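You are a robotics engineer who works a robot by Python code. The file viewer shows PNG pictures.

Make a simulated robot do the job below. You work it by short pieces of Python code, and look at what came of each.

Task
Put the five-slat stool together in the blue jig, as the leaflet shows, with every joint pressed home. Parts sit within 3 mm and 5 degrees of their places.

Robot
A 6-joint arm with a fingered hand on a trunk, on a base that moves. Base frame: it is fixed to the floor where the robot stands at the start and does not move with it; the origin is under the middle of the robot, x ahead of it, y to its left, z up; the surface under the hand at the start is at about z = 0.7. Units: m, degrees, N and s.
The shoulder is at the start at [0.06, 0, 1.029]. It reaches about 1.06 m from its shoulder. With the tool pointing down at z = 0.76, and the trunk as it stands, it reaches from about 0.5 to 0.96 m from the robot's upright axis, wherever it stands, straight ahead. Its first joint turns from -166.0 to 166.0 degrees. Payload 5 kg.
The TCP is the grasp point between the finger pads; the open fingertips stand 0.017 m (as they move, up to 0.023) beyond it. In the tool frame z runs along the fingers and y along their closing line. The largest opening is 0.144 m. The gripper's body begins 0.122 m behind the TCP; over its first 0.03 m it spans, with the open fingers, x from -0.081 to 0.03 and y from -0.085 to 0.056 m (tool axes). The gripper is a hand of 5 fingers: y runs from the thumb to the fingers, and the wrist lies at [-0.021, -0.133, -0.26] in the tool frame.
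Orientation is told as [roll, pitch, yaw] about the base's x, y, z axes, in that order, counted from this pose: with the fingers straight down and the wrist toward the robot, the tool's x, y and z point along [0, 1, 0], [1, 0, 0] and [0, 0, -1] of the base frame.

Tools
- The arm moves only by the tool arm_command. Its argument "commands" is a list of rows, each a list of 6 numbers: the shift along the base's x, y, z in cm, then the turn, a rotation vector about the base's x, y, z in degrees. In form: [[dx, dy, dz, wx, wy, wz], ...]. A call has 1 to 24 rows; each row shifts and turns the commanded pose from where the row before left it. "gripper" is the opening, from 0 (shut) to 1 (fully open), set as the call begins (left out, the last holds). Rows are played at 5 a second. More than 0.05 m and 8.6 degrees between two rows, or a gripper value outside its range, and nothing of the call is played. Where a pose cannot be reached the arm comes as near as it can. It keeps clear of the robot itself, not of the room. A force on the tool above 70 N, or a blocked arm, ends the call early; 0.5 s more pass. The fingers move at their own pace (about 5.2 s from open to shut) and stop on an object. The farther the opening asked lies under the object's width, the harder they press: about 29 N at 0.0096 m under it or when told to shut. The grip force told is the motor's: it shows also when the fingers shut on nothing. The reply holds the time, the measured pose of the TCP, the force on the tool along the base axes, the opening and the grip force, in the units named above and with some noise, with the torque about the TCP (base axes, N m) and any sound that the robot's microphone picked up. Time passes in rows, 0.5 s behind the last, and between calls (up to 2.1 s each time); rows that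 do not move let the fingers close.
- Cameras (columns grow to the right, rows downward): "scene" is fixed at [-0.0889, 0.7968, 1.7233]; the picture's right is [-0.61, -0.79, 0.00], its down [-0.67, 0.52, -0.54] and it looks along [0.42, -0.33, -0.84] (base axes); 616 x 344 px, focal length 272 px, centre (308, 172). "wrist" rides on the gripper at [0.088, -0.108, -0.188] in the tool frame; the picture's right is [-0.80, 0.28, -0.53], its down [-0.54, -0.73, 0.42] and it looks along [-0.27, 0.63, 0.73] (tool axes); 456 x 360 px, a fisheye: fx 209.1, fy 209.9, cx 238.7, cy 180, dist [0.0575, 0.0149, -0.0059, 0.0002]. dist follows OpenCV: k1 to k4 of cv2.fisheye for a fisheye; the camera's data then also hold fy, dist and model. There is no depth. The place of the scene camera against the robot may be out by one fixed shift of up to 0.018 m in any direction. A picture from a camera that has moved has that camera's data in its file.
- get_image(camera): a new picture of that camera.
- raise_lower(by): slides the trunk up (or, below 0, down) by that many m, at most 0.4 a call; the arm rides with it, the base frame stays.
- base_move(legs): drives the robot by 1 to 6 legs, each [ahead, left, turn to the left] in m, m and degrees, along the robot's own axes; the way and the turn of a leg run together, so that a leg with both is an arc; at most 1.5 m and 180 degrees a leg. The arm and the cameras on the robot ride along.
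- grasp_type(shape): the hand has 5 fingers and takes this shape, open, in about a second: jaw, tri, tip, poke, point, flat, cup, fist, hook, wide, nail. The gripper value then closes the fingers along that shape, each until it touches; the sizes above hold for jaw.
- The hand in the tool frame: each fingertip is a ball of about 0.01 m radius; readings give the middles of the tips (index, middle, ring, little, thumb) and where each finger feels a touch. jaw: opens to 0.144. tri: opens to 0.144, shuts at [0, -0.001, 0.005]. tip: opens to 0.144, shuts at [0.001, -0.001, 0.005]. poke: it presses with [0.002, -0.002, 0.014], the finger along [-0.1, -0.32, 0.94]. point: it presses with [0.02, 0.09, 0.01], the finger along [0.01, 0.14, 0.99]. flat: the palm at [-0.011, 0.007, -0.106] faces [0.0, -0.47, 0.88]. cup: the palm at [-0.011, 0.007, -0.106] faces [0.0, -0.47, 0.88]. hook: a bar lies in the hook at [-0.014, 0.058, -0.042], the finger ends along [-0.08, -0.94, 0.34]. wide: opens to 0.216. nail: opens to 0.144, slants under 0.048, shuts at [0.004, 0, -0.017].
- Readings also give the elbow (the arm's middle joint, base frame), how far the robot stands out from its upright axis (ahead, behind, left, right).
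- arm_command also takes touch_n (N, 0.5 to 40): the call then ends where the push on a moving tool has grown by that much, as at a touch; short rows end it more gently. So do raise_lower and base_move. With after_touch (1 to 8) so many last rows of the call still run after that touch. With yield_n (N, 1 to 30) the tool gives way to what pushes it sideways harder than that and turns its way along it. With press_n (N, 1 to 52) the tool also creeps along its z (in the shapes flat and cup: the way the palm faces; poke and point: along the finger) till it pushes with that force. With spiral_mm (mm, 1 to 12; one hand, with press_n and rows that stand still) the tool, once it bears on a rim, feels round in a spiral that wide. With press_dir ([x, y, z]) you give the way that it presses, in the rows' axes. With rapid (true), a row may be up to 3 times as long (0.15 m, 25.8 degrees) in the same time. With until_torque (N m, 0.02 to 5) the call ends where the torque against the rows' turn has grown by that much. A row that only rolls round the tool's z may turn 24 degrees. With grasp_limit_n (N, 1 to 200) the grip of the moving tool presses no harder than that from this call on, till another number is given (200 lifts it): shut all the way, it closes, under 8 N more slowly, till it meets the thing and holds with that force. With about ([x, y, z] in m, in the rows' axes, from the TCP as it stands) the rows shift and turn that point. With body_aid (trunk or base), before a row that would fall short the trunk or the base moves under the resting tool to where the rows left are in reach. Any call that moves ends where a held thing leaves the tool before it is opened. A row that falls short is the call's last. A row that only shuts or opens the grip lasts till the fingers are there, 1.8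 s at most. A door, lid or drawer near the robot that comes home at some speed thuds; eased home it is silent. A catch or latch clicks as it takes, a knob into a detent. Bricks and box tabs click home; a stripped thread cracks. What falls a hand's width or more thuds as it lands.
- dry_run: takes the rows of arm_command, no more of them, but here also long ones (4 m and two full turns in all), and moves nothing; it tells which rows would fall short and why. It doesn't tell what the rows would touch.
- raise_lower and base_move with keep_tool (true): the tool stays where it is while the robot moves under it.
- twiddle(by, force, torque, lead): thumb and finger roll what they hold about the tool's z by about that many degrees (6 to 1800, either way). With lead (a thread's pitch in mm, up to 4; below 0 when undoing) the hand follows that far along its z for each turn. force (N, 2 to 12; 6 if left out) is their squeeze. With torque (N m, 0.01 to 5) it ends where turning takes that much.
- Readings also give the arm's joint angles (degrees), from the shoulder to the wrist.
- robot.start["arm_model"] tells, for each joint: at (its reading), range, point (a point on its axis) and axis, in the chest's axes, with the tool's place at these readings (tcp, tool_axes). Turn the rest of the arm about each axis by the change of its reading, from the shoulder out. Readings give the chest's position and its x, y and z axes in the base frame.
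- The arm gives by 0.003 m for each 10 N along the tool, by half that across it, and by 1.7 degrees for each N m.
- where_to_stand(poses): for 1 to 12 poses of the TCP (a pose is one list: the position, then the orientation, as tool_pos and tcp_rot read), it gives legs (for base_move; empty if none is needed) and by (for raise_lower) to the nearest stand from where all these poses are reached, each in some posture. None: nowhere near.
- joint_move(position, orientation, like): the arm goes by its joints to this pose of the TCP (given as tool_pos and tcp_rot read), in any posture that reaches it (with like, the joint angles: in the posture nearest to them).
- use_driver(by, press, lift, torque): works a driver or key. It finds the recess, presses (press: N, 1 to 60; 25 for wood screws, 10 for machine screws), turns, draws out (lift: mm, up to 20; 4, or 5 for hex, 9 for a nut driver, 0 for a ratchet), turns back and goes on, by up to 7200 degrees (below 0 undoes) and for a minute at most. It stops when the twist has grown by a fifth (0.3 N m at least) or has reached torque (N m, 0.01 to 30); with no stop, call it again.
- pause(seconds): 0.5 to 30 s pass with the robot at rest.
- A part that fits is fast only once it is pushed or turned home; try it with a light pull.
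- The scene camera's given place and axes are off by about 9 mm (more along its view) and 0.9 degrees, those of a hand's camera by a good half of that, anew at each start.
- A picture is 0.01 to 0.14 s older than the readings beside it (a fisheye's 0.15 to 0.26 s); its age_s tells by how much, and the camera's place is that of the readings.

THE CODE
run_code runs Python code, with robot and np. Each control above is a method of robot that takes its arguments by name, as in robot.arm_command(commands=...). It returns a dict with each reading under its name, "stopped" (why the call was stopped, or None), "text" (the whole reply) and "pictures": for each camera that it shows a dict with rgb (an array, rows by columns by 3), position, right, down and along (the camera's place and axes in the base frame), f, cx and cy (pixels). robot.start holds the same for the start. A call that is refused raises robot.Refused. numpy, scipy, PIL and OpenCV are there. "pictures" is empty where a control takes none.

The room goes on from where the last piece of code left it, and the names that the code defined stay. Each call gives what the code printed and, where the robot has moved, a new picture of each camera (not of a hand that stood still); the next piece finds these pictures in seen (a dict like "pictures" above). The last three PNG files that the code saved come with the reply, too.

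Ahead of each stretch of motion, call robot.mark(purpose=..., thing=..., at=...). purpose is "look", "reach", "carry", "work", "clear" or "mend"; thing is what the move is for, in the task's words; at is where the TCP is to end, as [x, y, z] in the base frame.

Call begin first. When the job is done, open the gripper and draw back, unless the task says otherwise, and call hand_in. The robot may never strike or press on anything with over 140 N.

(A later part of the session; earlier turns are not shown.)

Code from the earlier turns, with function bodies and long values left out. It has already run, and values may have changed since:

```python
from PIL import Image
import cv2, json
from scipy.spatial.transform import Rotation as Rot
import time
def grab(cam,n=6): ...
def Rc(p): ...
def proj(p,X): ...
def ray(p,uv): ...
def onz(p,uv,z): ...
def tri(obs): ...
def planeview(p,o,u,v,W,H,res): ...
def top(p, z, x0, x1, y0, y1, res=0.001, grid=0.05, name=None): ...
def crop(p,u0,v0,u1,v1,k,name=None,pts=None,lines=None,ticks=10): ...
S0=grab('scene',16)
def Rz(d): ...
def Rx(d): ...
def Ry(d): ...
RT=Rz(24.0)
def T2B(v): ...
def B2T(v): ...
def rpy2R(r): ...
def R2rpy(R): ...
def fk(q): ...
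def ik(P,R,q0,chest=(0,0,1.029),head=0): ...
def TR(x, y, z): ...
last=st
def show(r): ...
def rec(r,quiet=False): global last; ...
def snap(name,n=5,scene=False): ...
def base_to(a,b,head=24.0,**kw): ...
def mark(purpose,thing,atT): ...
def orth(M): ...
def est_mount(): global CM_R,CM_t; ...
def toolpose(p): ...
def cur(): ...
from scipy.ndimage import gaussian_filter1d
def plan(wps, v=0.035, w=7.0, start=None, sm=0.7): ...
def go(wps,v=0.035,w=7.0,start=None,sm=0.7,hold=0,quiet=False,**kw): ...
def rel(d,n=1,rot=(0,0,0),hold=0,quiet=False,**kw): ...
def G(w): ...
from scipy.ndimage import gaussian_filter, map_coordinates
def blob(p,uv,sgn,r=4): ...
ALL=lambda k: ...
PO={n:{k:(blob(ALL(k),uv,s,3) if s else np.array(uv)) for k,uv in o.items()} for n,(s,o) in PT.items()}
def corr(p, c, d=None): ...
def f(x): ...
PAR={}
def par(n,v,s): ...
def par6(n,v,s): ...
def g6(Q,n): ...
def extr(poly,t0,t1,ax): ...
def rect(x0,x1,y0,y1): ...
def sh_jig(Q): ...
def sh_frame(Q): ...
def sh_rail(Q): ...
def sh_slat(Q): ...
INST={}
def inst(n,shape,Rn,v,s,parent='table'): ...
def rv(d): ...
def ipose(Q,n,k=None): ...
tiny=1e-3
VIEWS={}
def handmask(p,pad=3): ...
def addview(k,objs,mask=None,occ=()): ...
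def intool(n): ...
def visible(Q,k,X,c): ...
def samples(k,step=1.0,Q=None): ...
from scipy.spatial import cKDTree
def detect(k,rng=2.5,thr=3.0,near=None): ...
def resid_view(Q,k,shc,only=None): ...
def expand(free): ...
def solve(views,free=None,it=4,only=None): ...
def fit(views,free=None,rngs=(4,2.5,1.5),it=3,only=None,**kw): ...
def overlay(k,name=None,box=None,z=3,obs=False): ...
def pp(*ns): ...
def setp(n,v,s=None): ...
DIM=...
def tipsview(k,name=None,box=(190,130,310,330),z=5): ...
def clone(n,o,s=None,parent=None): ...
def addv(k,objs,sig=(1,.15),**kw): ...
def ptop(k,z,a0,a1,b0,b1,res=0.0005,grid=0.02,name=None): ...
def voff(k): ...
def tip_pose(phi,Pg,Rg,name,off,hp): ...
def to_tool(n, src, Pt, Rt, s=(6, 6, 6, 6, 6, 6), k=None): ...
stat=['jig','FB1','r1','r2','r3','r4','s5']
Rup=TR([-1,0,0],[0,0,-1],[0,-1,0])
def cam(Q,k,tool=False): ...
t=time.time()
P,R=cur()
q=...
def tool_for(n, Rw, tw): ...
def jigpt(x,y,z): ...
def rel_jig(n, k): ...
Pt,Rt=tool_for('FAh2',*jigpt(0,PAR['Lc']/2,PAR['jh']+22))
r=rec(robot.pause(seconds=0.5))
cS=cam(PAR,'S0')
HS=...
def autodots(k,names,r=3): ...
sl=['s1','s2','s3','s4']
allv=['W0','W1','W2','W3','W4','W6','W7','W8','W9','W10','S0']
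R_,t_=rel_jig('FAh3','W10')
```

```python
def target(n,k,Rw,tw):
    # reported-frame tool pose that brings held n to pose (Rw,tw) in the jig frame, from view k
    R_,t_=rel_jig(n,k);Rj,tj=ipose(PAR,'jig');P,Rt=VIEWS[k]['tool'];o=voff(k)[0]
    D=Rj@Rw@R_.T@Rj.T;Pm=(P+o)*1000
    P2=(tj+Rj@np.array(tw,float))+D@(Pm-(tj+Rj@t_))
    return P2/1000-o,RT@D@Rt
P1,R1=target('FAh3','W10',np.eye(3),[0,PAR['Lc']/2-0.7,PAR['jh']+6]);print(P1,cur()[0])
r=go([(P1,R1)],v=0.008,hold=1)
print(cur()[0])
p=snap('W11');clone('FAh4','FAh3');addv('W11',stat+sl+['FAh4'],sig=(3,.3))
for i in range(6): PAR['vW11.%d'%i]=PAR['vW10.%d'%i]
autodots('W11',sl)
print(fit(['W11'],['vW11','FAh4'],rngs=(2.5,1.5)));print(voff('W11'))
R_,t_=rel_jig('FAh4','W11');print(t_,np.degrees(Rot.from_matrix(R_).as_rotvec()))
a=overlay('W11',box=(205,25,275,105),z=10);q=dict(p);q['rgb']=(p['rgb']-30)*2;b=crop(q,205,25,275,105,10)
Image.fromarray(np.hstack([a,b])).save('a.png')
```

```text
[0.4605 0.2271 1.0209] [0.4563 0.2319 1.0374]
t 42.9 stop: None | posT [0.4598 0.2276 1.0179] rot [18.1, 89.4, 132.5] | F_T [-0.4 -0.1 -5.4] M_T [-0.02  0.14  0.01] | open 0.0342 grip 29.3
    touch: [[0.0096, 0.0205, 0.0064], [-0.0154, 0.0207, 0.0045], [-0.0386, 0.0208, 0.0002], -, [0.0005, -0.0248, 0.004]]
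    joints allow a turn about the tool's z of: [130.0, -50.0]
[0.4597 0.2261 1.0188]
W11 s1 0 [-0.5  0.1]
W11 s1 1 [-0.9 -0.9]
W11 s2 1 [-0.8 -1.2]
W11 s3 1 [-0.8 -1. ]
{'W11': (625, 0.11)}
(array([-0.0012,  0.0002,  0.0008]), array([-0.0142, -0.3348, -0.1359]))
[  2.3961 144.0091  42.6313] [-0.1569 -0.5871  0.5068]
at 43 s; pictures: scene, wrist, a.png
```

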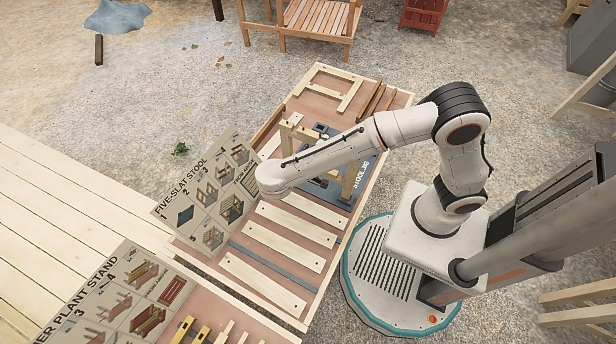

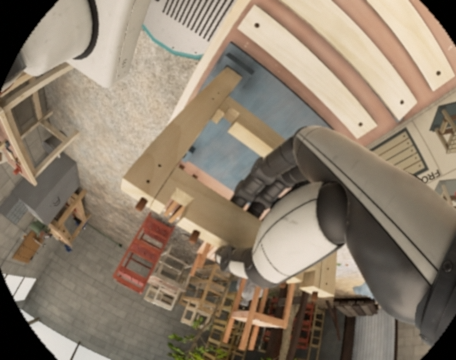

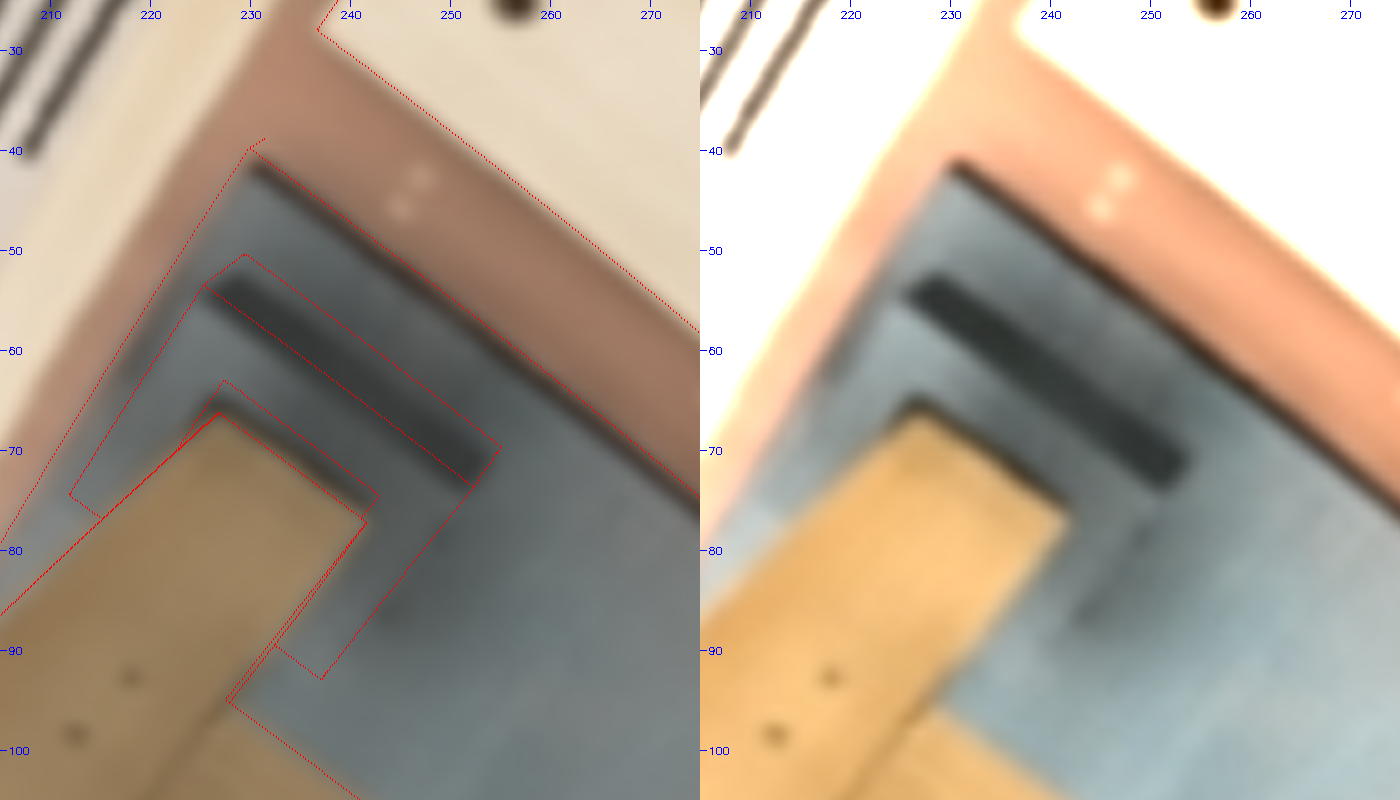

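```python
_old_jig=sh_jig
def sh_jig2(Q):
    E,Bx,D=_old_jig(Q)
    return np.concatenate([E,extr(rect(-Q['ja']/2,Q['ja']/2,-Q['jb']/2,Q['jb']/2),0,Q['jt'],2)[:4]]),Bx,D
INST['jig']=(sh_jig2,)+INST['jig'][1:]
PAL={sh_jig2:((115,125,128),(50,55,55)),sh_rail:((190,140,95),(95,62,35)),sh_frame:((235,218,185),(155,135,95)),sh_slat:((238,222,195),(160,140,105))}
def raycast(k,uv,Q=None):
    Q=Q or PAR;v=VIEWS[k];N=len(uv);col=np.full((N,3),np.nan);c=cam(Q,k);d=ray(c,uv);C=c['position']*1000
    t=(Q['zt']-C[2])/np.minimum(d[:,2],-1e-6);X=C+d*t[:,None];best=np.full(N,1e9)
    m=(X[:,0]>302)&(X[:,0]<868)&(X[:,1]>-548)&(X[:,1]<700)&~((X[:,0]>680)&(X[:,1]>255));col[m]=(200,160,135)
    for n in v['objs']+v['occ']:
        c=cam(Q,k,intool(n));R,t_=ipose(Q,n,k);o=(c['position']*1000-t_)@R;dd=ray(c,uv)@R;dd[np.abs(dd)<1e-9]=1e-9;f=INST[n][0]
        for lo,hi in f(Q)[1]:
            t0=(lo-o)/dd;t1=(hi-o)/dd;tm=np.minimum(t0,t1);tn=tm.max(1);tf=np.maximum(t0,t1).min(1);h=(tn<tf)&(tn>0)&(tn<best)
            if h.any():
                ax=tm[h].argmax(1);up=np.clip(-np.sign(dd[h][np.arange(h.sum()),ax])*R[2,ax],0,1)[:,None]
                best[h]=tn[h];col[h]=up*np.array(PAL[f][0])+(1-up)*np.array(PAL[f][1])
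    return col
def detect(k,rng=2.5,thr=3.0,near=None):
    v=VIEWS[k];S=samples(k);near=near or (3.0 if v['wrist'] else 1.8)
    tr=cKDTree(S[:,3:5]);idn=S[:,0]*1000+S[:,1];sel=np.arange(0,len(S),2)
    sel=np.array([i for i,nb in zip(sel,tr.query_ball_point(S[sel,3:5],near)) if (idn[nb]==idn[i]).all()],int)
    S=S[sel];q=S[:,3:5];tg=S[:,5:7];nr=np.c_[-tg[:,1],tg[:,0]]
    dC=raycast(k,q+nr)-raycast(k,q-nr);mag=np.sqrt((dC**2).mean(1));known=np.nan_to_num(mag)>38;same=np.nan_to_num(mag,nan=99)<5
    d=np.arange(-rng-1.5,rng+1.51,0.25);img=v['p']['rgb'].astype(np.float32);pr=0
    for a in(-1,0,1):
        pts=(q[:,None]+nr[:,None]*d[None,:,None]+a*tg[:,None]).astype(np.float32)
        pr=pr+cv2.remap(img,pts[...,0],pts[...,1],cv2.INTER_CUBIC,borderMode=cv2.BORDER_REPLICATE)/3
    gr=gaussian_filter1d(pr,2.0,axis=1,order=1,mode='nearest')*4;gm=np.sqrt((gr**2).mean(2))
    pj=(gr*np.nan_to_num(dC)[:,None]).sum(2)
    pk=np.zeros_like(gm,bool);pk[:,1:-1]=(gm[:,1:-1]>gm[:,:-2])&(gm[:,1:-1]>=gm[:,2:]);pk&=np.abs(d)[None]<=rng;pk&=~known[:,None]|(pj>0)
    sc=gm*pk*np.exp(-d**2/2/(rng*0.8)**2)[None];j=np.clip(sc.argmax(1),1,len(d)-2);ii=np.arange(len(S))
    g0,g1,g2=gm[ii,j-1],gm[ii,j],gm[ii,j+1];off=d[j]+0.25*0.5*(g0-g2)/np.minimum(g0-2*g1+g2,-1e-9)
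    ok=(sc.max(1)>0)&(g1>thr*(1+same));sg=np.sign(gr[ii,j].sum(1));w=np.clip(g1/10,0.3,1)
    idn=S[:,0]*1000+S[:,1];u,inv,cnt=np.unique(idn,return_inverse=True,return_counts=True);w=w*np.minimum(1,np.sqrt(15/cnt[inv]))
    v['obs']={}
    for oi,n in enumerate(v['objs']):
        m=ok&(S[:,0]==oi)
        if m.any(): v['obs'][n]=dict(e=S[m,1].astype(int),s=S[m,2],m=(q+nr*off[:,None])[m],n=nr[m],w=w[m],sg=sg[m])
allv=['W0','W1','W2','W3','W4','W6','W7','W8','W9','W10','W11','S0']
print(fit(allv,rngs=(3,2.5,2,1.5),it=3));pp(*DIM,'wf','wf2','wk','wcx','wcy');pp('wc','sc','jig',*sl,'FAh4');print(voff('W11'))
def prel(n,k):
    R_,t_=rel_jig(n,k);print(n,k,'in jig:',t_.round(2),np.degrees(Rot.from_matrix(R_).as_rotvec()).round(2));return R_,t_
prel('FAh3','W10');prel('FAh4','W11')
a=overlay('W11',box=(205,25,275,105),z=10);b=overlay('W3',box=(175,90,245,170),z=10)
Image.fromarray(np.hstack([a,b])).save('a.png');overlay('W2','b.png',box=(10,10,240,190),z=6);
```

```text
{'W0': (1247, 0.07), 'W1': (1173, 0.07), 'W2': (1365, 0.08), 'W3': (1458, 0.04), 'W4': (1441, 0.05), 'W6': (1371, 0.05), 'W7': (1320, 0.05), 'W8': (1655, 0.05), 'W9': (1026, 0.07), 'W10': (547, 0.05), 'W11': (556, 0.05), 'S0': (661, 0.07)}
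zt=700.61(0.60) Wc=264.41(0.63) Lc=290.41(0.69) si_a=37.56(0.23) si_b=27.49(0.18) so_a=64.07(0.20) so_b=54.02(0.19) jt=10.90(0.13) jh=36.42(0.17) ja=350.69(0.84) jb=380.76(0.92) lw=35.46(0.11) th=25.23(0.10) H=299.62(0.72) h1=84.92(0.25) rh=45.46(0.13) rh2=45.40(0.13) nu=91.76(0.24) nw=20.19(0.10) nd=22.94(0.11) nu2=91.78(0.23) nd2=22.96(0.09) RL=343.65(0.83) Rh=45.13(0.16) Rt=18.35(0.07) Rn=26.96(0.35) Rd=22.89(0.23) SL=343.78(0.85) Sw=55.90(0.24) St=11.69(0.20) eb=-0.16(0.01) wf=-3.76(0.69) wf2=2.55(0.36) wk=0.15(0.42) wcx=0.84(0.31) wcy=0.14(0.27) 

 wc [ 3.27 -1.84  2.45  0.4   0.18  0.19] [0.73 0.65 1.03 0.09 0.09 0.09] 
 sc [-1.81 -7.02  0.3   0.71  0.2   0.2 ] [2.62 1.65 3.33 0.06 0.1  0.1 ] 
 jig [484.37  75.99   0.     0.     0.     0.19] [0.79 0.79 0.   0.   0.   0.1 ] 
 s1 [478.61 323.59   0.     0.     0.    -0.32] [1.11 1.27 0.   0.   0.   0.12] 
 s2 [487.89 414.59   8.31 -17.02   0.09   1.47] [1.27 1.46 0.42 0.75 0.16 0.13] 
 s3 [486.35 513.6    0.     0.     0.     0.52] [1.39 1.68 0.   0.   0.   0.14] 
 s4 [484.33 664.85   0.     0.     0.    -2.54] [1.66 2.04 0.   0.   0.   0.15] 
 FAh4 [-27.77 275.74   7.77   0.83  -0.36   0.37] [0.89 0.76 0.8  0.1  0.12 0.12] 
(array([-0.    ,  0.0023,  0.0016]), array([-0.0992, -0.0658,  0.0125]))
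FAh3 W10 in jig: [ -1.41 152.47  60.21] [-0.23 -0.04 -0.38]
FAh4 W11 in jig: [  2.52 147.4   43.85] [-0.27 -0.16  0.45]
at 43 s; pictures: a.png, b.png
```

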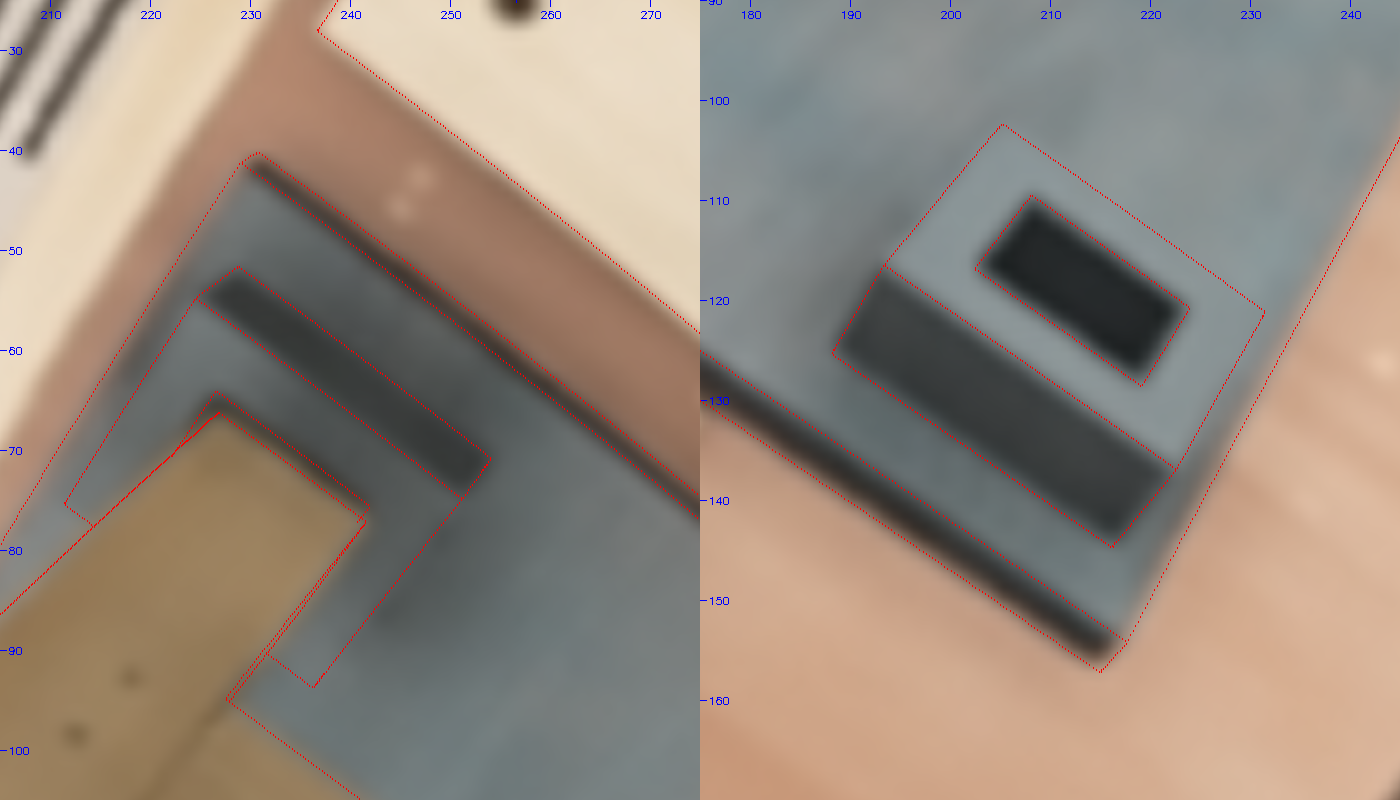

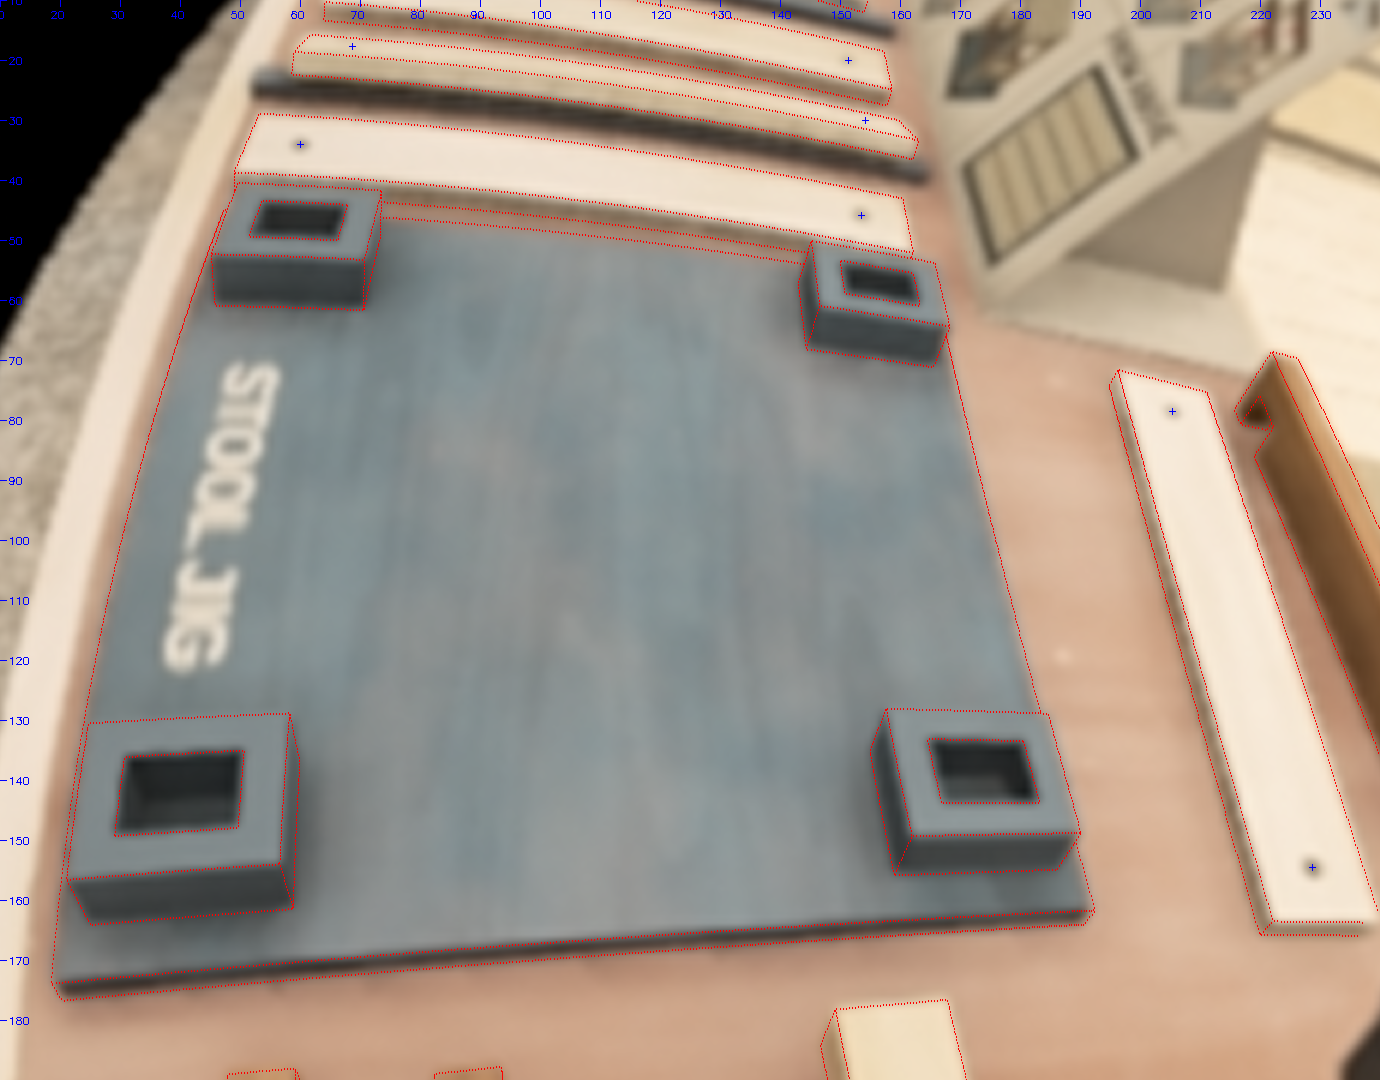

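```python
P1,R1=target('FAh4','W11',np.eye(3),[0,PAR['Lc']/2,PAR['jh']+3]);print(P1,cur()[0])
r=go([(P1,R1),(P1-[0,0,0.032],R1)],v=0.004,touch_n=4)
print(cur()[0])
def look(k,prev,held,hprev,objs,sig=(3,.3),rngs=(3,2,1.5),dots=(),scene=False):
    p=snap(k,scene=scene)
    if held: clone(held,hprev)
    addv(k,objs+([held] if held else []),sig=sig)
    if prev:
        for i in range(6): PAR['v%s.%d'%(k,i)]=PAR['v%s.%d'%(prev,i)]
    fr=['v'+k]+([held] if held else [])
    o=fit([k],fr,rngs=rngs)
    if dots: autodots(k,dots);o=fit([k],fr,rngs=(1.5,))
    print(o,voff(k))
    if held: return prel(held,k)
look('W12','W11','FAh5','FAh4',stat+sl,dots=sl)
overlay('W12','a.png',box=(110,20,350,310),z=4);
```

```text
[0.4579 0.2227 1.0145] [0.4597 0.2261 1.0188]
t 44.5 stop: stopped in row 5: the force on the tool changed by as much as was asked; the commanded pose now lies on the row's line, as far along as the tool got | posT [0.458  0.2242 1.0123] rot [34.2, 89.0, 148.0] | F_T [-0.3  0.  -3.1] M_T [-0.01  0.1  -0.01] | open 0.034 grip 29.2
    touch: [[0.0089, 0.0195, 0.006], [-0.0155, 0.0199, 0.0048], [-0.0395, 0.0199, -0.0002], -, [0.0008, -0.0264, 0.0035]]
    joints allow a turn about the tool's z of: [130.0, -50.0]
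    stopped in row 5: the force on the tool changed by as much as was asked; the commanded pose now lies on the row's line, as far along as the tool got
[0.4576 0.2232 1.0134]
W12 s1 0 [-0.1  0. ]
W12 s1 1 [0. 0.]
W12 s2 1 [ 0.  -0.2]
W12 s3 1 [ 0.1 -0.1]
{'W12': (555, 0.04)} (array([ 0.0001,  0.0026, -0.0004]), array([-0.0552,  0.013 , -0.0286]))
FAh5 W12 in jig: [  0.27 146.87  37.17] [ 0.17 -0.19  0.39]
at 45 s; pictures: scene, wrist, a.png
```

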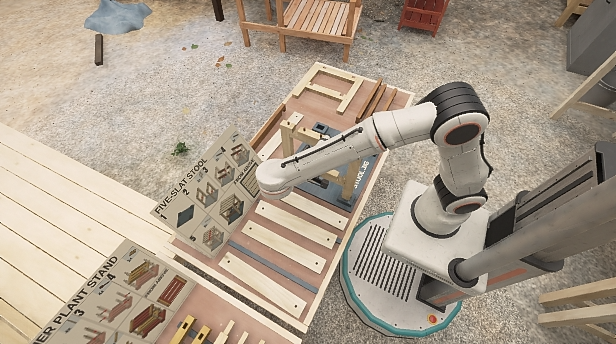

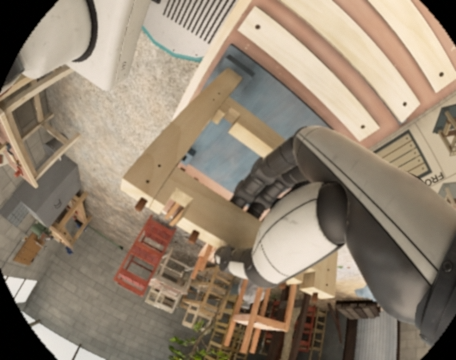

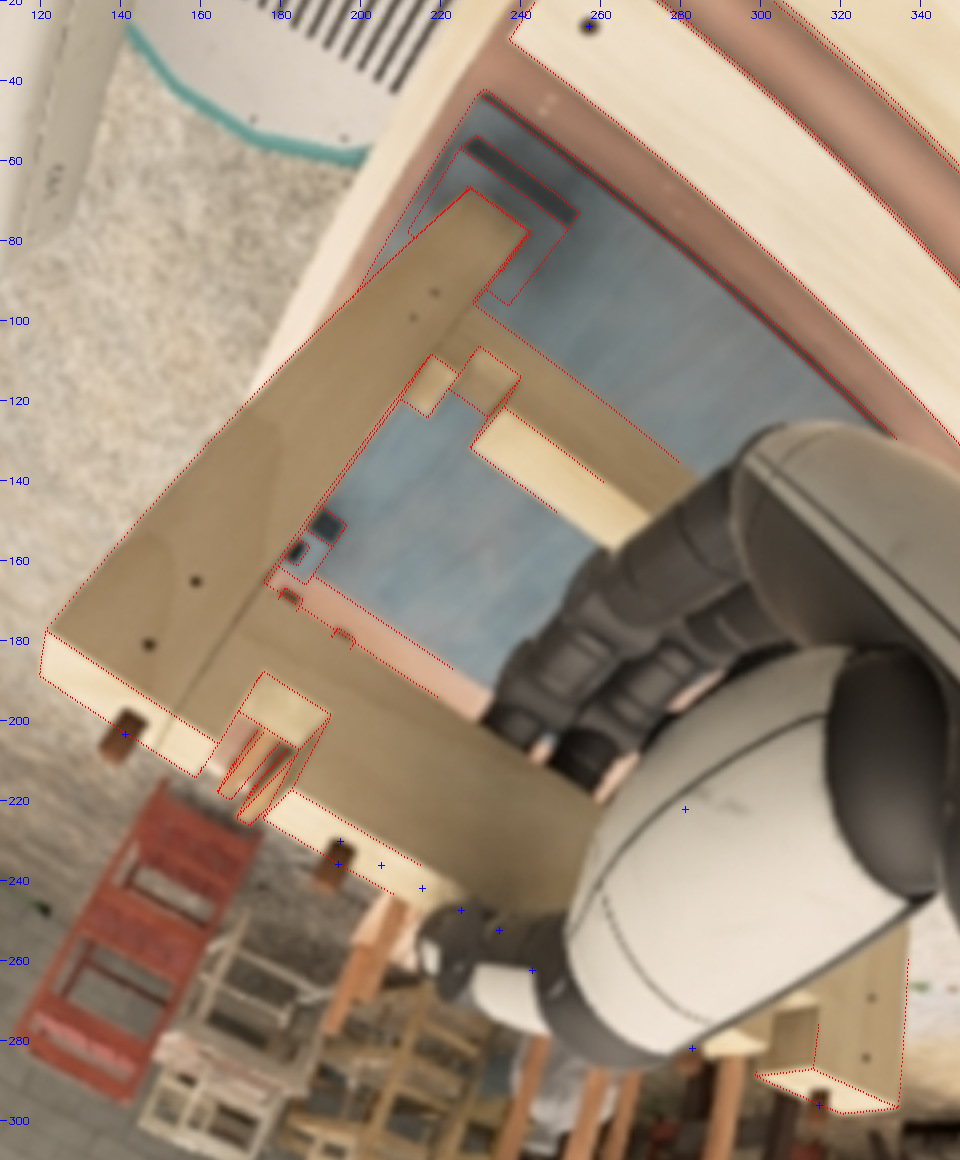

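```python
def rows_rel(steps,**kw):
    rows=[[float(x) for x in np.r_[T2B(s[:3])/10,T2B(s[3:] if len(s)>3 else [0,0,0])]] for s in steps]
    return rec(robot.arm_command(commands=rows,**kw))
r=rows_rel([(0,-0.6,1.2),(-0.2,-1.2,0,0,0,-0.35),(0,0,-2)]+[(0,0,-4)]*7,touch_n=7)
print(cur()[0])
look('W13','W12','FAh6','FAh5',stat+sl,dots=sl)
overlay('W13','a.png',box=(110,20,350,310),z=4);
```

```text
t 46.0 stop: stopped in row 5: the force on the tool changed by as much as was asked; the commanded pose now lies on the row's line, as far along as the tool got | posT [0.4598 0.2225 1.0111] rot [17.4, 88.8, 130.7] | F_T [-0.4 -0.2 -3.8] M_T [-0.05  0.02 -0.02] | open 0.034 grip 29.4
    touch: [[0.0089, 0.0194, 0.0065], [-0.0158, 0.0198, 0.0052], [-0.0388, 0.0202, -0.0005], -, [0.0002, -0.0258, 0.0047]]
    joints allow a turn about the tool's z of: [130.0, -50.0]
    stopped in row 5: the force on the tool changed by as much as was asked; the commanded pose now lies on the row's line, as far along as the tool got
[0.4594 0.2227 1.0121]
W13 s1 0 [-0.1  0.2]
W13 s1 1 [0.1 0. ]
W13 s2 1 [ 0.  -0.2]
W13 s3 1 [ 0.2 -0.1]
{'W13': (551, 0.05)} (array([-0.0009,  0.0013,  0.0009]), array([-0.1248,  0.0228, -0.066 ]))
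FAh6 W13 in jig: [  0.34 147.58  37.49] [ 0.76  0.06 -0.42]
at 46 s; pictures: scene, wrist, a.png
```

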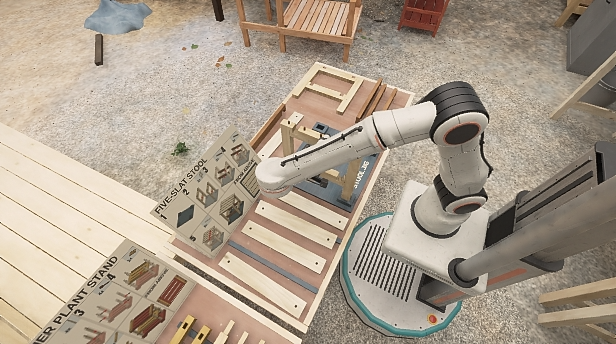

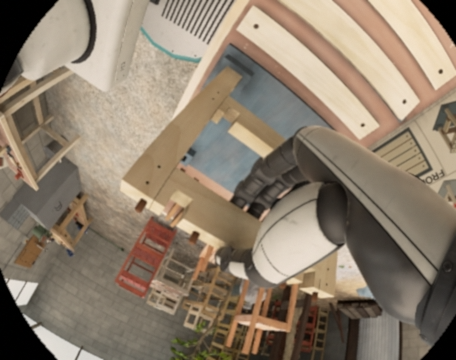

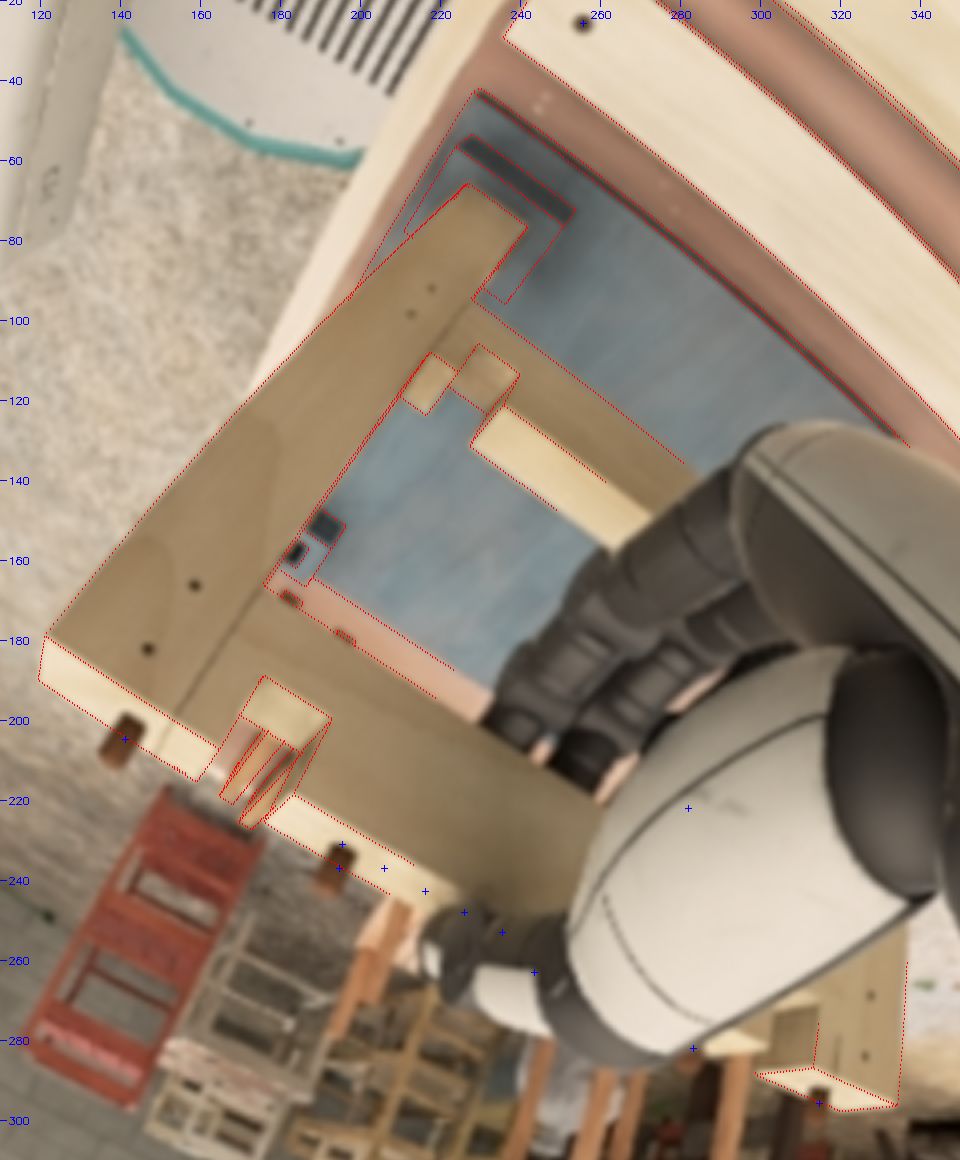

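```python
def fix(n,k,Rw,tw,gain=1.0):
    P1,R1=target(n,k,Rw,tw);P,Rt=VIEWS[k]['tool']
    return np.r_[(P1-P)*1000,np.degrees(Rot.from_matrix(RT.T@R1@Rt.T).as_rotvec())]
for k,n in(('W10','FAh3'),('W11','FAh4'),('W12','FAh5'),('W13','FAh6')):
    P,Rt=VIEWS[k]['tool'];o=voff(k);print(k,((P+o[0])*1000).round(1),(np.degrees(Rot.from_matrix(Rt@(RT.T@Rup).T).as_rotvec())+o[1]).round(2),g6(PAR,n).round(2))
r=rows_rel([(0,0,3.5),(0,-0.3,0.5,-0.3,0,0.2),(0,0,0)])
look('W14','W13','FAh7','FAh6',stat+sl,dots=sl);pp('FAh7')
```

```text
W10 [ 456.3  233.7 1036.9] [ 0.61 -0.04 -0.2 ] [-25.97 276.04   8.1    0.84  -0.01  -0.  ]
W11 [ 459.6  228.4 1020.4] [0.55 0.22 0.28] [-27.77 275.74   7.77   0.83  -0.36   0.37]
W12 [ 457.7  225.8 1013. ] [ 0.88  0.63 -0.24] [-29.53 274.81   7.08   0.71  -0.82   0.81]
W13 [ 458.4  224.  1013. ] [ 1.14  0.36 -0.72] [-27.54 274.64   5.53   0.39  -0.5    0.29]
t 46.7 stop: None | posT [0.4588 0.2221 1.0146] rot [32.2, 89.1, 145.5] | F_T [-0.3  0.1 -5.3] M_T [ 0.04  0.14 -0.01] | open 0.0339 grip 28.7
    touch: [[0.0091, 0.0206, 0.0066], [-0.016, 0.0203, 0.0051], [-0.0392, 0.0205, -0.0001], -, [-0.0008, -0.0261, 0.0051]]
    joints allow a turn about the tool's z of: [130.0, -50.0]
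W14 s1 0 [-0.1  0.1]
W14 s1 1 [ 0.1 -0. ]
W14 s2 1 [-0.  -0.1]
W14 s3 1 [ 0.2 -0. ]
{'W14': (550, 0.05)} (array([-0.0013,  0.0037,  0.0006]), array([ 0.3617,  0.0039, -0.049 ]))
FAh7 W14 in jig: [ -3.24 148.31  39.55] [ 0.81  0.75 -0.31]

 FAh7 [-25.09 275.15   5.72   0.4   -0.54  -0.24] [0.22 0.14 0.24 0.08 0.1  0.05]
at 47 s; pictures: scene, wrist
```

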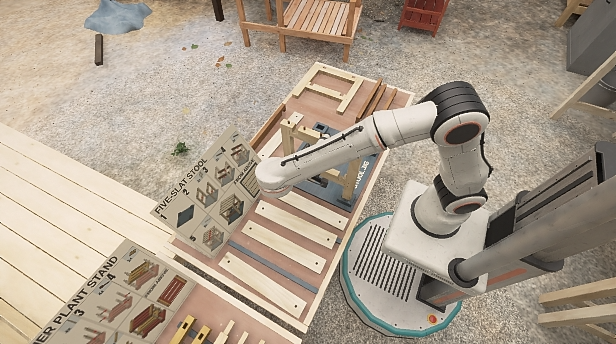

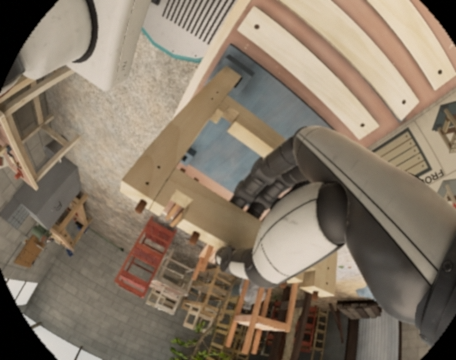

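```python
P1,R1=target('FAh7','W14',Rx(-4),[0,PAR['Lc']/2-1.0,PAR['jh']+4.5]);print(P1)
r=go([(P1,R1)],v=0.008,w=1.6,hold=1)
look('W15','W14','FAh8','FAh7',stat+sl,dots=sl);pp('FAh8')
a=overlay('W15',box=(195,25,275,115),z=10,name='a.png')
```

```text
[0.4589 0.2396 1.0151]
t 49.2 stop: None | posT [0.458  0.2388 1.0168] rot [-175.7, 86.1, -62.0] | F_T [-0.5 -0.6 -5.9] M_T [0.06 0.11 0.  ] | open 0.0339 grip 28.4
    touch: [[0.0091, 0.0211, 0.0055], [-0.0159, 0.0211, 0.006], [-0.0395, 0.0213, 0.0011], -, [0.0, -0.025, 0.0046]]
    joints allow a turn about the tool's z of: [120.0, -50.0]
W15 s1 0 [0.  0.1]
W15 s1 1 [ 0. -0.]
W15 s2 1 [ 0.  -0.2]
W15 s3 1 [ 0.2 -0.2]
{'W15': (527, 0.06)} (array([-0.0003,  0.0039,  0.0004]), array([-0.0965, -0.0075,  0.0105]))
FAh8 W15 in jig: [ -1.07 137.52  41.44] [-4.84  0.01 -0.95]

 FAh8 [-24.3  275.9    8.57   0.88   0.47  -0.35] [0.23 0.16 0.22 0.08 0.11 0.05]
at 49 s; pictures: scene, wrist, a.png
```

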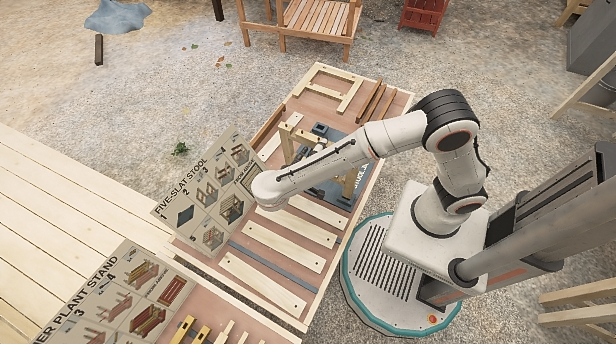

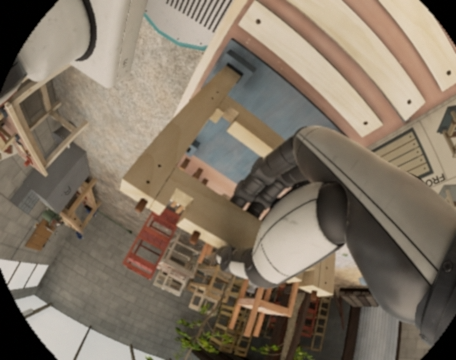

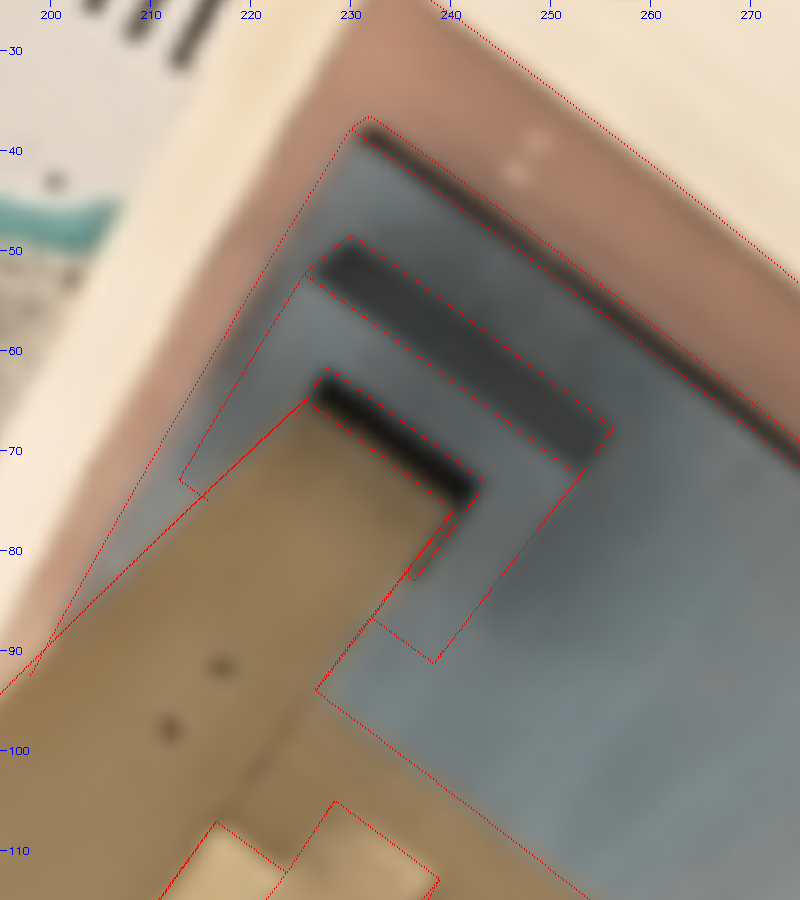

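```python
d=fix('FAh8','W15',Rx(-4.84),[0,PAR['Lc']/2-1.2,PAR['jh']+5]);print(d)
r=rows_rel([d/2,d/2,(0,0,0),(0,0,0)]+[(0,0,-2.5)]*3+[(0,0,-4)]*2,touch_n=4)
look('W16','W15','FAh9','FAh8',stat+sl,dots=sl);pp('FAh9')
a=overlay('W16',box=(195,25,275,115),z=10,name='a.png')
```

```text
[ 0.727   6.0619 -0.0046 -0.0006  0.0286  0.9454]
t 51.3 stop: stopped in row 8: the force on the tool changed by as much as was asked; the commanded pose now lies on the row's line, as far along as the tool got | posT [0.4594 0.2457 1.0098] rot [-177.4, 85.9, -62.5] | F_T [-1.6  0.1 -3.7] M_T [ 0.    0.15 -0.01] | open 0.034 grip 29.2
    touch: [[0.0087, 0.0196, 0.0056], [-0.016, 0.0207, 0.0059], [-0.039, 0.0208, 0.0008], -, [0.001, -0.0252, 0.0036]]
    joints allow a turn about the tool's z of: [120.0, -50.0]
    stopped in row 8: the force on the tool changed by as much as was asked; the commanded pose now lies on the row's line, as far along as the tool got
W16 s1 0 [-0.1  0.1]
W16 s1 1 [0. 0.]
W16 s2 1 [ 0.  -0.2]
W16 s3 1 [ 0.2 -0.2]
{'W16': (528, 0.05)} (array([-0.0005,  0.0023, -0.0006]), array([-0.0699,  0.0119,  0.0882]))
FAh9 W16 in jig: [  0.96 143.73  36.27] [-5.07 -0.06  0.13]

 FAh9 [-24.69 275.52   9.05   1.04   0.58  -0.22] [0.23 0.16 0.24 0.09 0.11 0.06]
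at 51 s; pictures: scene, wrist, a.png
```

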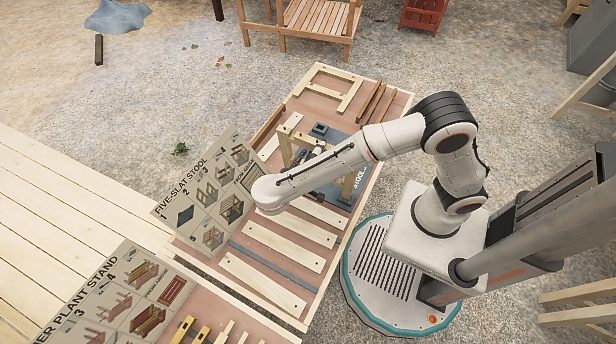

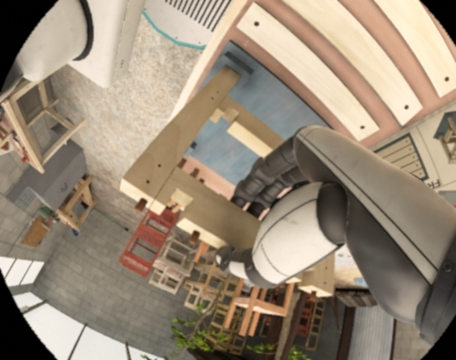

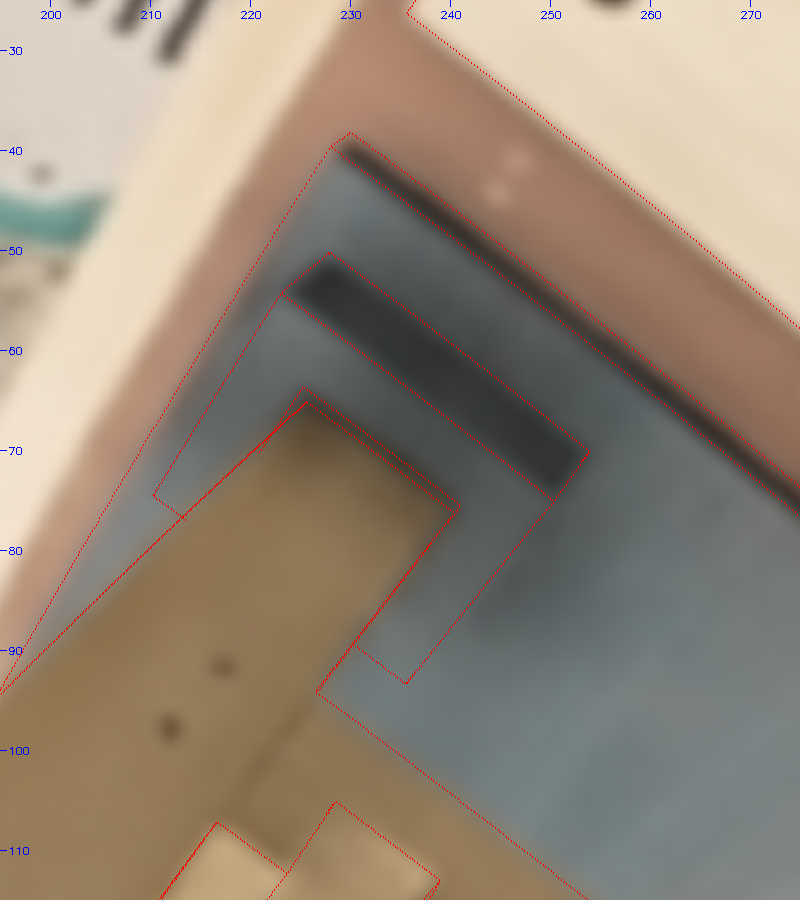

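```python
r=rows_rel([(-0.3,1.0,0.6,0.5,0,0),(-0.3,1.0,0.2,0.5,0,0),(0,0,0),(0,0,-2),(0,0,-3),(0,0,-3)],touch_n=8)
look('W17','W16','FAh10','FAh9',stat+sl,dots=sl);pp('FAh10')
a=overlay('W17',box=(195,25,275,115),z=10,name='a.png')
```

```text
t 52.9 stop: None | posT [0.4599 0.2464 1.0034] rot [-175.4, 86.7, -60.3] | F_T [-0.7 -0.3 -5.1] M_T [-0.26  0.22 -0.17] | open 0.034 grip 29.1
    touch: [[0.0089, 0.0212, 0.0061], [-0.0149, 0.0211, 0.0057], [-0.039, 0.0208, 0.0008], -, [0.0003, -0.0258, 0.0039]]
    joints allow a turn about the tool's z of: [130.0, -50.0]
W17 s1 0 [-0.1  0. ]
W17 s1 1 [-0.  -0.1]
W17 s2 1 [ 0.1 -0.3]
W17 s3 1 [ 0.1 -0.2]
{'W17': (531, 0.05)} (array([-0.0011,  0.003 ,  0.0014]), array([-0.4173,  0.1465, -0.2397]))
FAh10 W17 in jig: [  0.35 144.22  31.36] [-5.27 -0.19 -0.26]

 FAh10 [-25.99 275.59  11.72   1.54   0.75   0.04] [0.23 0.17 0.24 0.09 0.11 0.06]
at 53 s; pictures: scene, wrist, a.png
```

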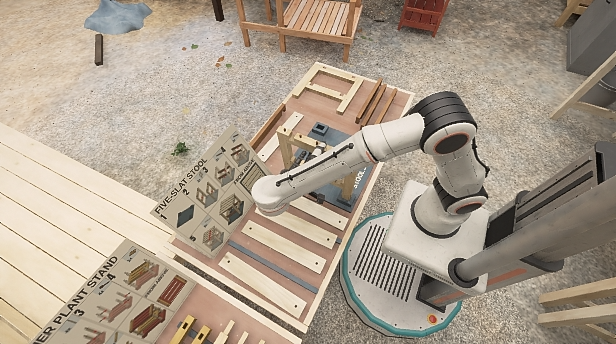

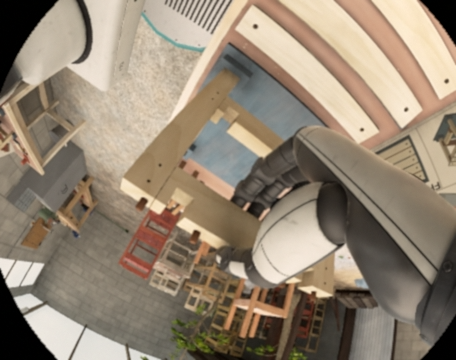

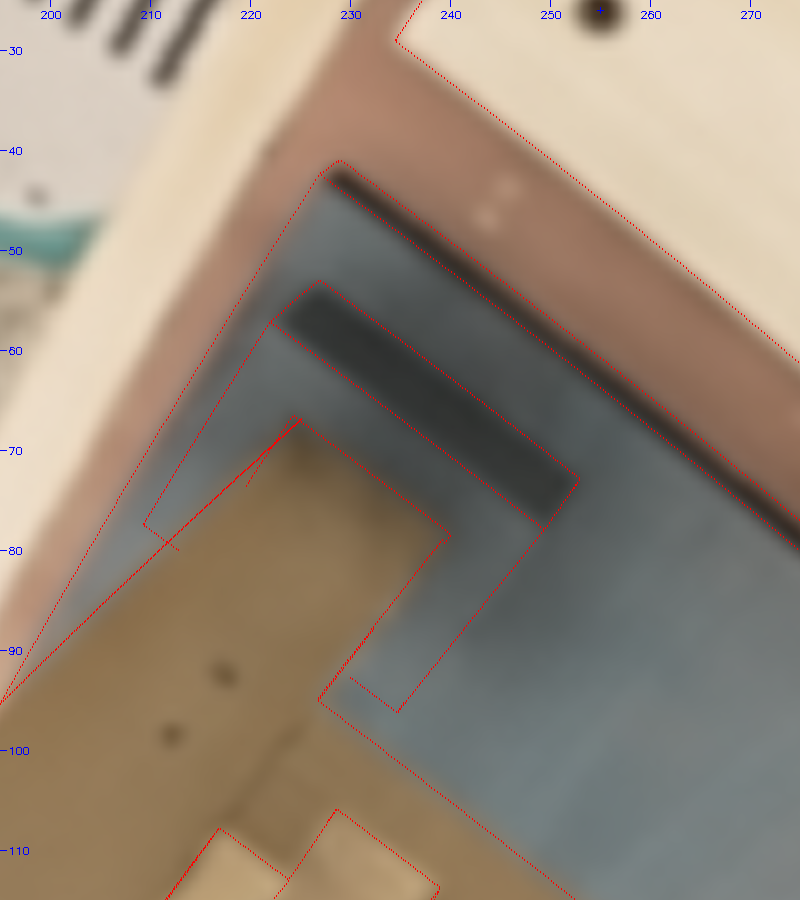

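```python
P1,R1=target('FAh10','W17',np.eye(3),[0,PAR['Lc']/2-0.7,PAR['jh']-9])
R1=RT@Rx(-0.65)@RT.T@R1
mark('work','first side frame',P1-[0,0,0.017])
r=go([(P1,R1),(P1-[0,0,0.021],R1)],v=0.005,w=1.5,touch_n=10)
look('W18','W17','FAh11','FAh10',stat+sl,dots=sl);pp('FAh11')
```

```text
t 55.7 stop: stopped in row 12: the force on the tool changed by as much as was asked; the commanded pose now lies on the row's line, as far along as the tool got | posT [0.4574 0.2224 0.9865] rot [-10.0, 88.5, 105.1] | F_T [-2.1  0.2 -3.3] M_T [-0.16  0.17 -0.12] | open 0.0333 grip 28.8
    touch: [[0.0087, 0.0198, 0.0058], [-0.0157, 0.02, 0.0053], [-0.039, 0.0198, 0.0006], -, [0.0003, -0.0262, 0.0055]]
    joints allow a turn about the tool's z of: [130.0, -60.0]
    stopped in row 12: the force on the tool changed by as much as was asked; the commanded pose now lies on the row's line, as far along as the tool got
W18 s1 0 [-0.1  0.2]
W18 s1 1 [-0.  -0.1]
W18 s2 1 [ 0.2 -0.3]
W18 s3 1 [ 0.2 -0.4]
{'W18': (499, 0.05)} (array([-0.0004,  0.0027,  0.0007]), array([-0.1633, -0.0737,  0.0049]))
FAh11 W18 in jig: [  0.72 144.11  11.35] [ 0.2  -0.14  0.04]

 FAh11 [-24.69 275.08  10.35   1.15   1.06  -0.21] [0.24 0.17 0.24 0.08 0.11 0.06]
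at 56 s; pictures: scene, wrist
```

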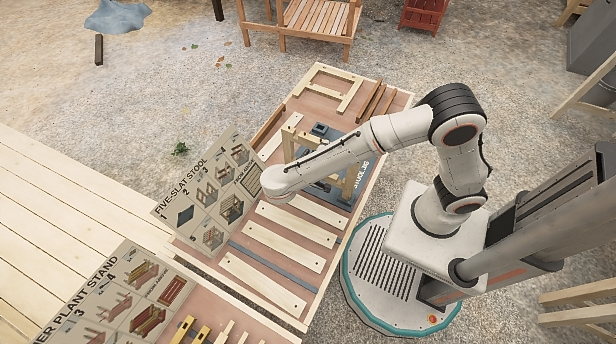

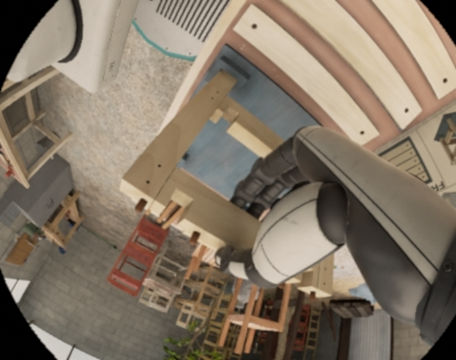

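```python
r=rec(robot.arm_command(commands=[[0]*6]*6,press_n=25,press_dir=[0,0,-1]));print(r['fingertips'])
look('W19','W18','FAh12','FAh11',stat+sl,dots=sl);pp('FAh12')
```

```text
t 57.1 stop: None | posT [0.4592 0.2218 0.983 ] rot [-34.3, 88.7, 81.0] | F_T [-2.8 -0.5 18.2] M_T [-0.36  0.15 -0.04] | open 0.0335 grip 29.6
    mean force: [-2.93, -1.44, 12.25]
    touch: [[0.0086, 0.0155, 0.0058], [-0.0161, 0.0169, 0.0048], [-0.0392, 0.017, 0.0], -, [0.0, -0.0301, 0.0048]]
    joints allow a turn about the tool's z of: [130.0, -60.0]
[[0.009, 0.0225, 0.0057], [-0.0159, 0.0252, 0.0052], [-0.0392, 0.0246, -0.0007], [-0.0606, 0.0226, -0.017], [0.0008, -0.0368, 0.0049]]
W19 s1 0 [-0.1  0.1]
W19 s1 1 [-0.  0.]
W19 s2 1 [ 0.  -0.2]
W19 s3 1 [ 0.2 -0.2]
{'W19': (551, 0.05)} (array([-0.0013,  0.0034,  0.0006]), array([-0.0841, -0.0182,  0.0887]))
FAh12 W19 in jig: [  0.66 144.23  11.31] [ 0.28 -0.12 -0.01]

 FAh12 [-22.28 272.39   8.73   0.76   1.18  -0.63] [0.22 0.14 0.24 0.08 0.1  0.05]
at 57 s; pictures: scene, wrist
```

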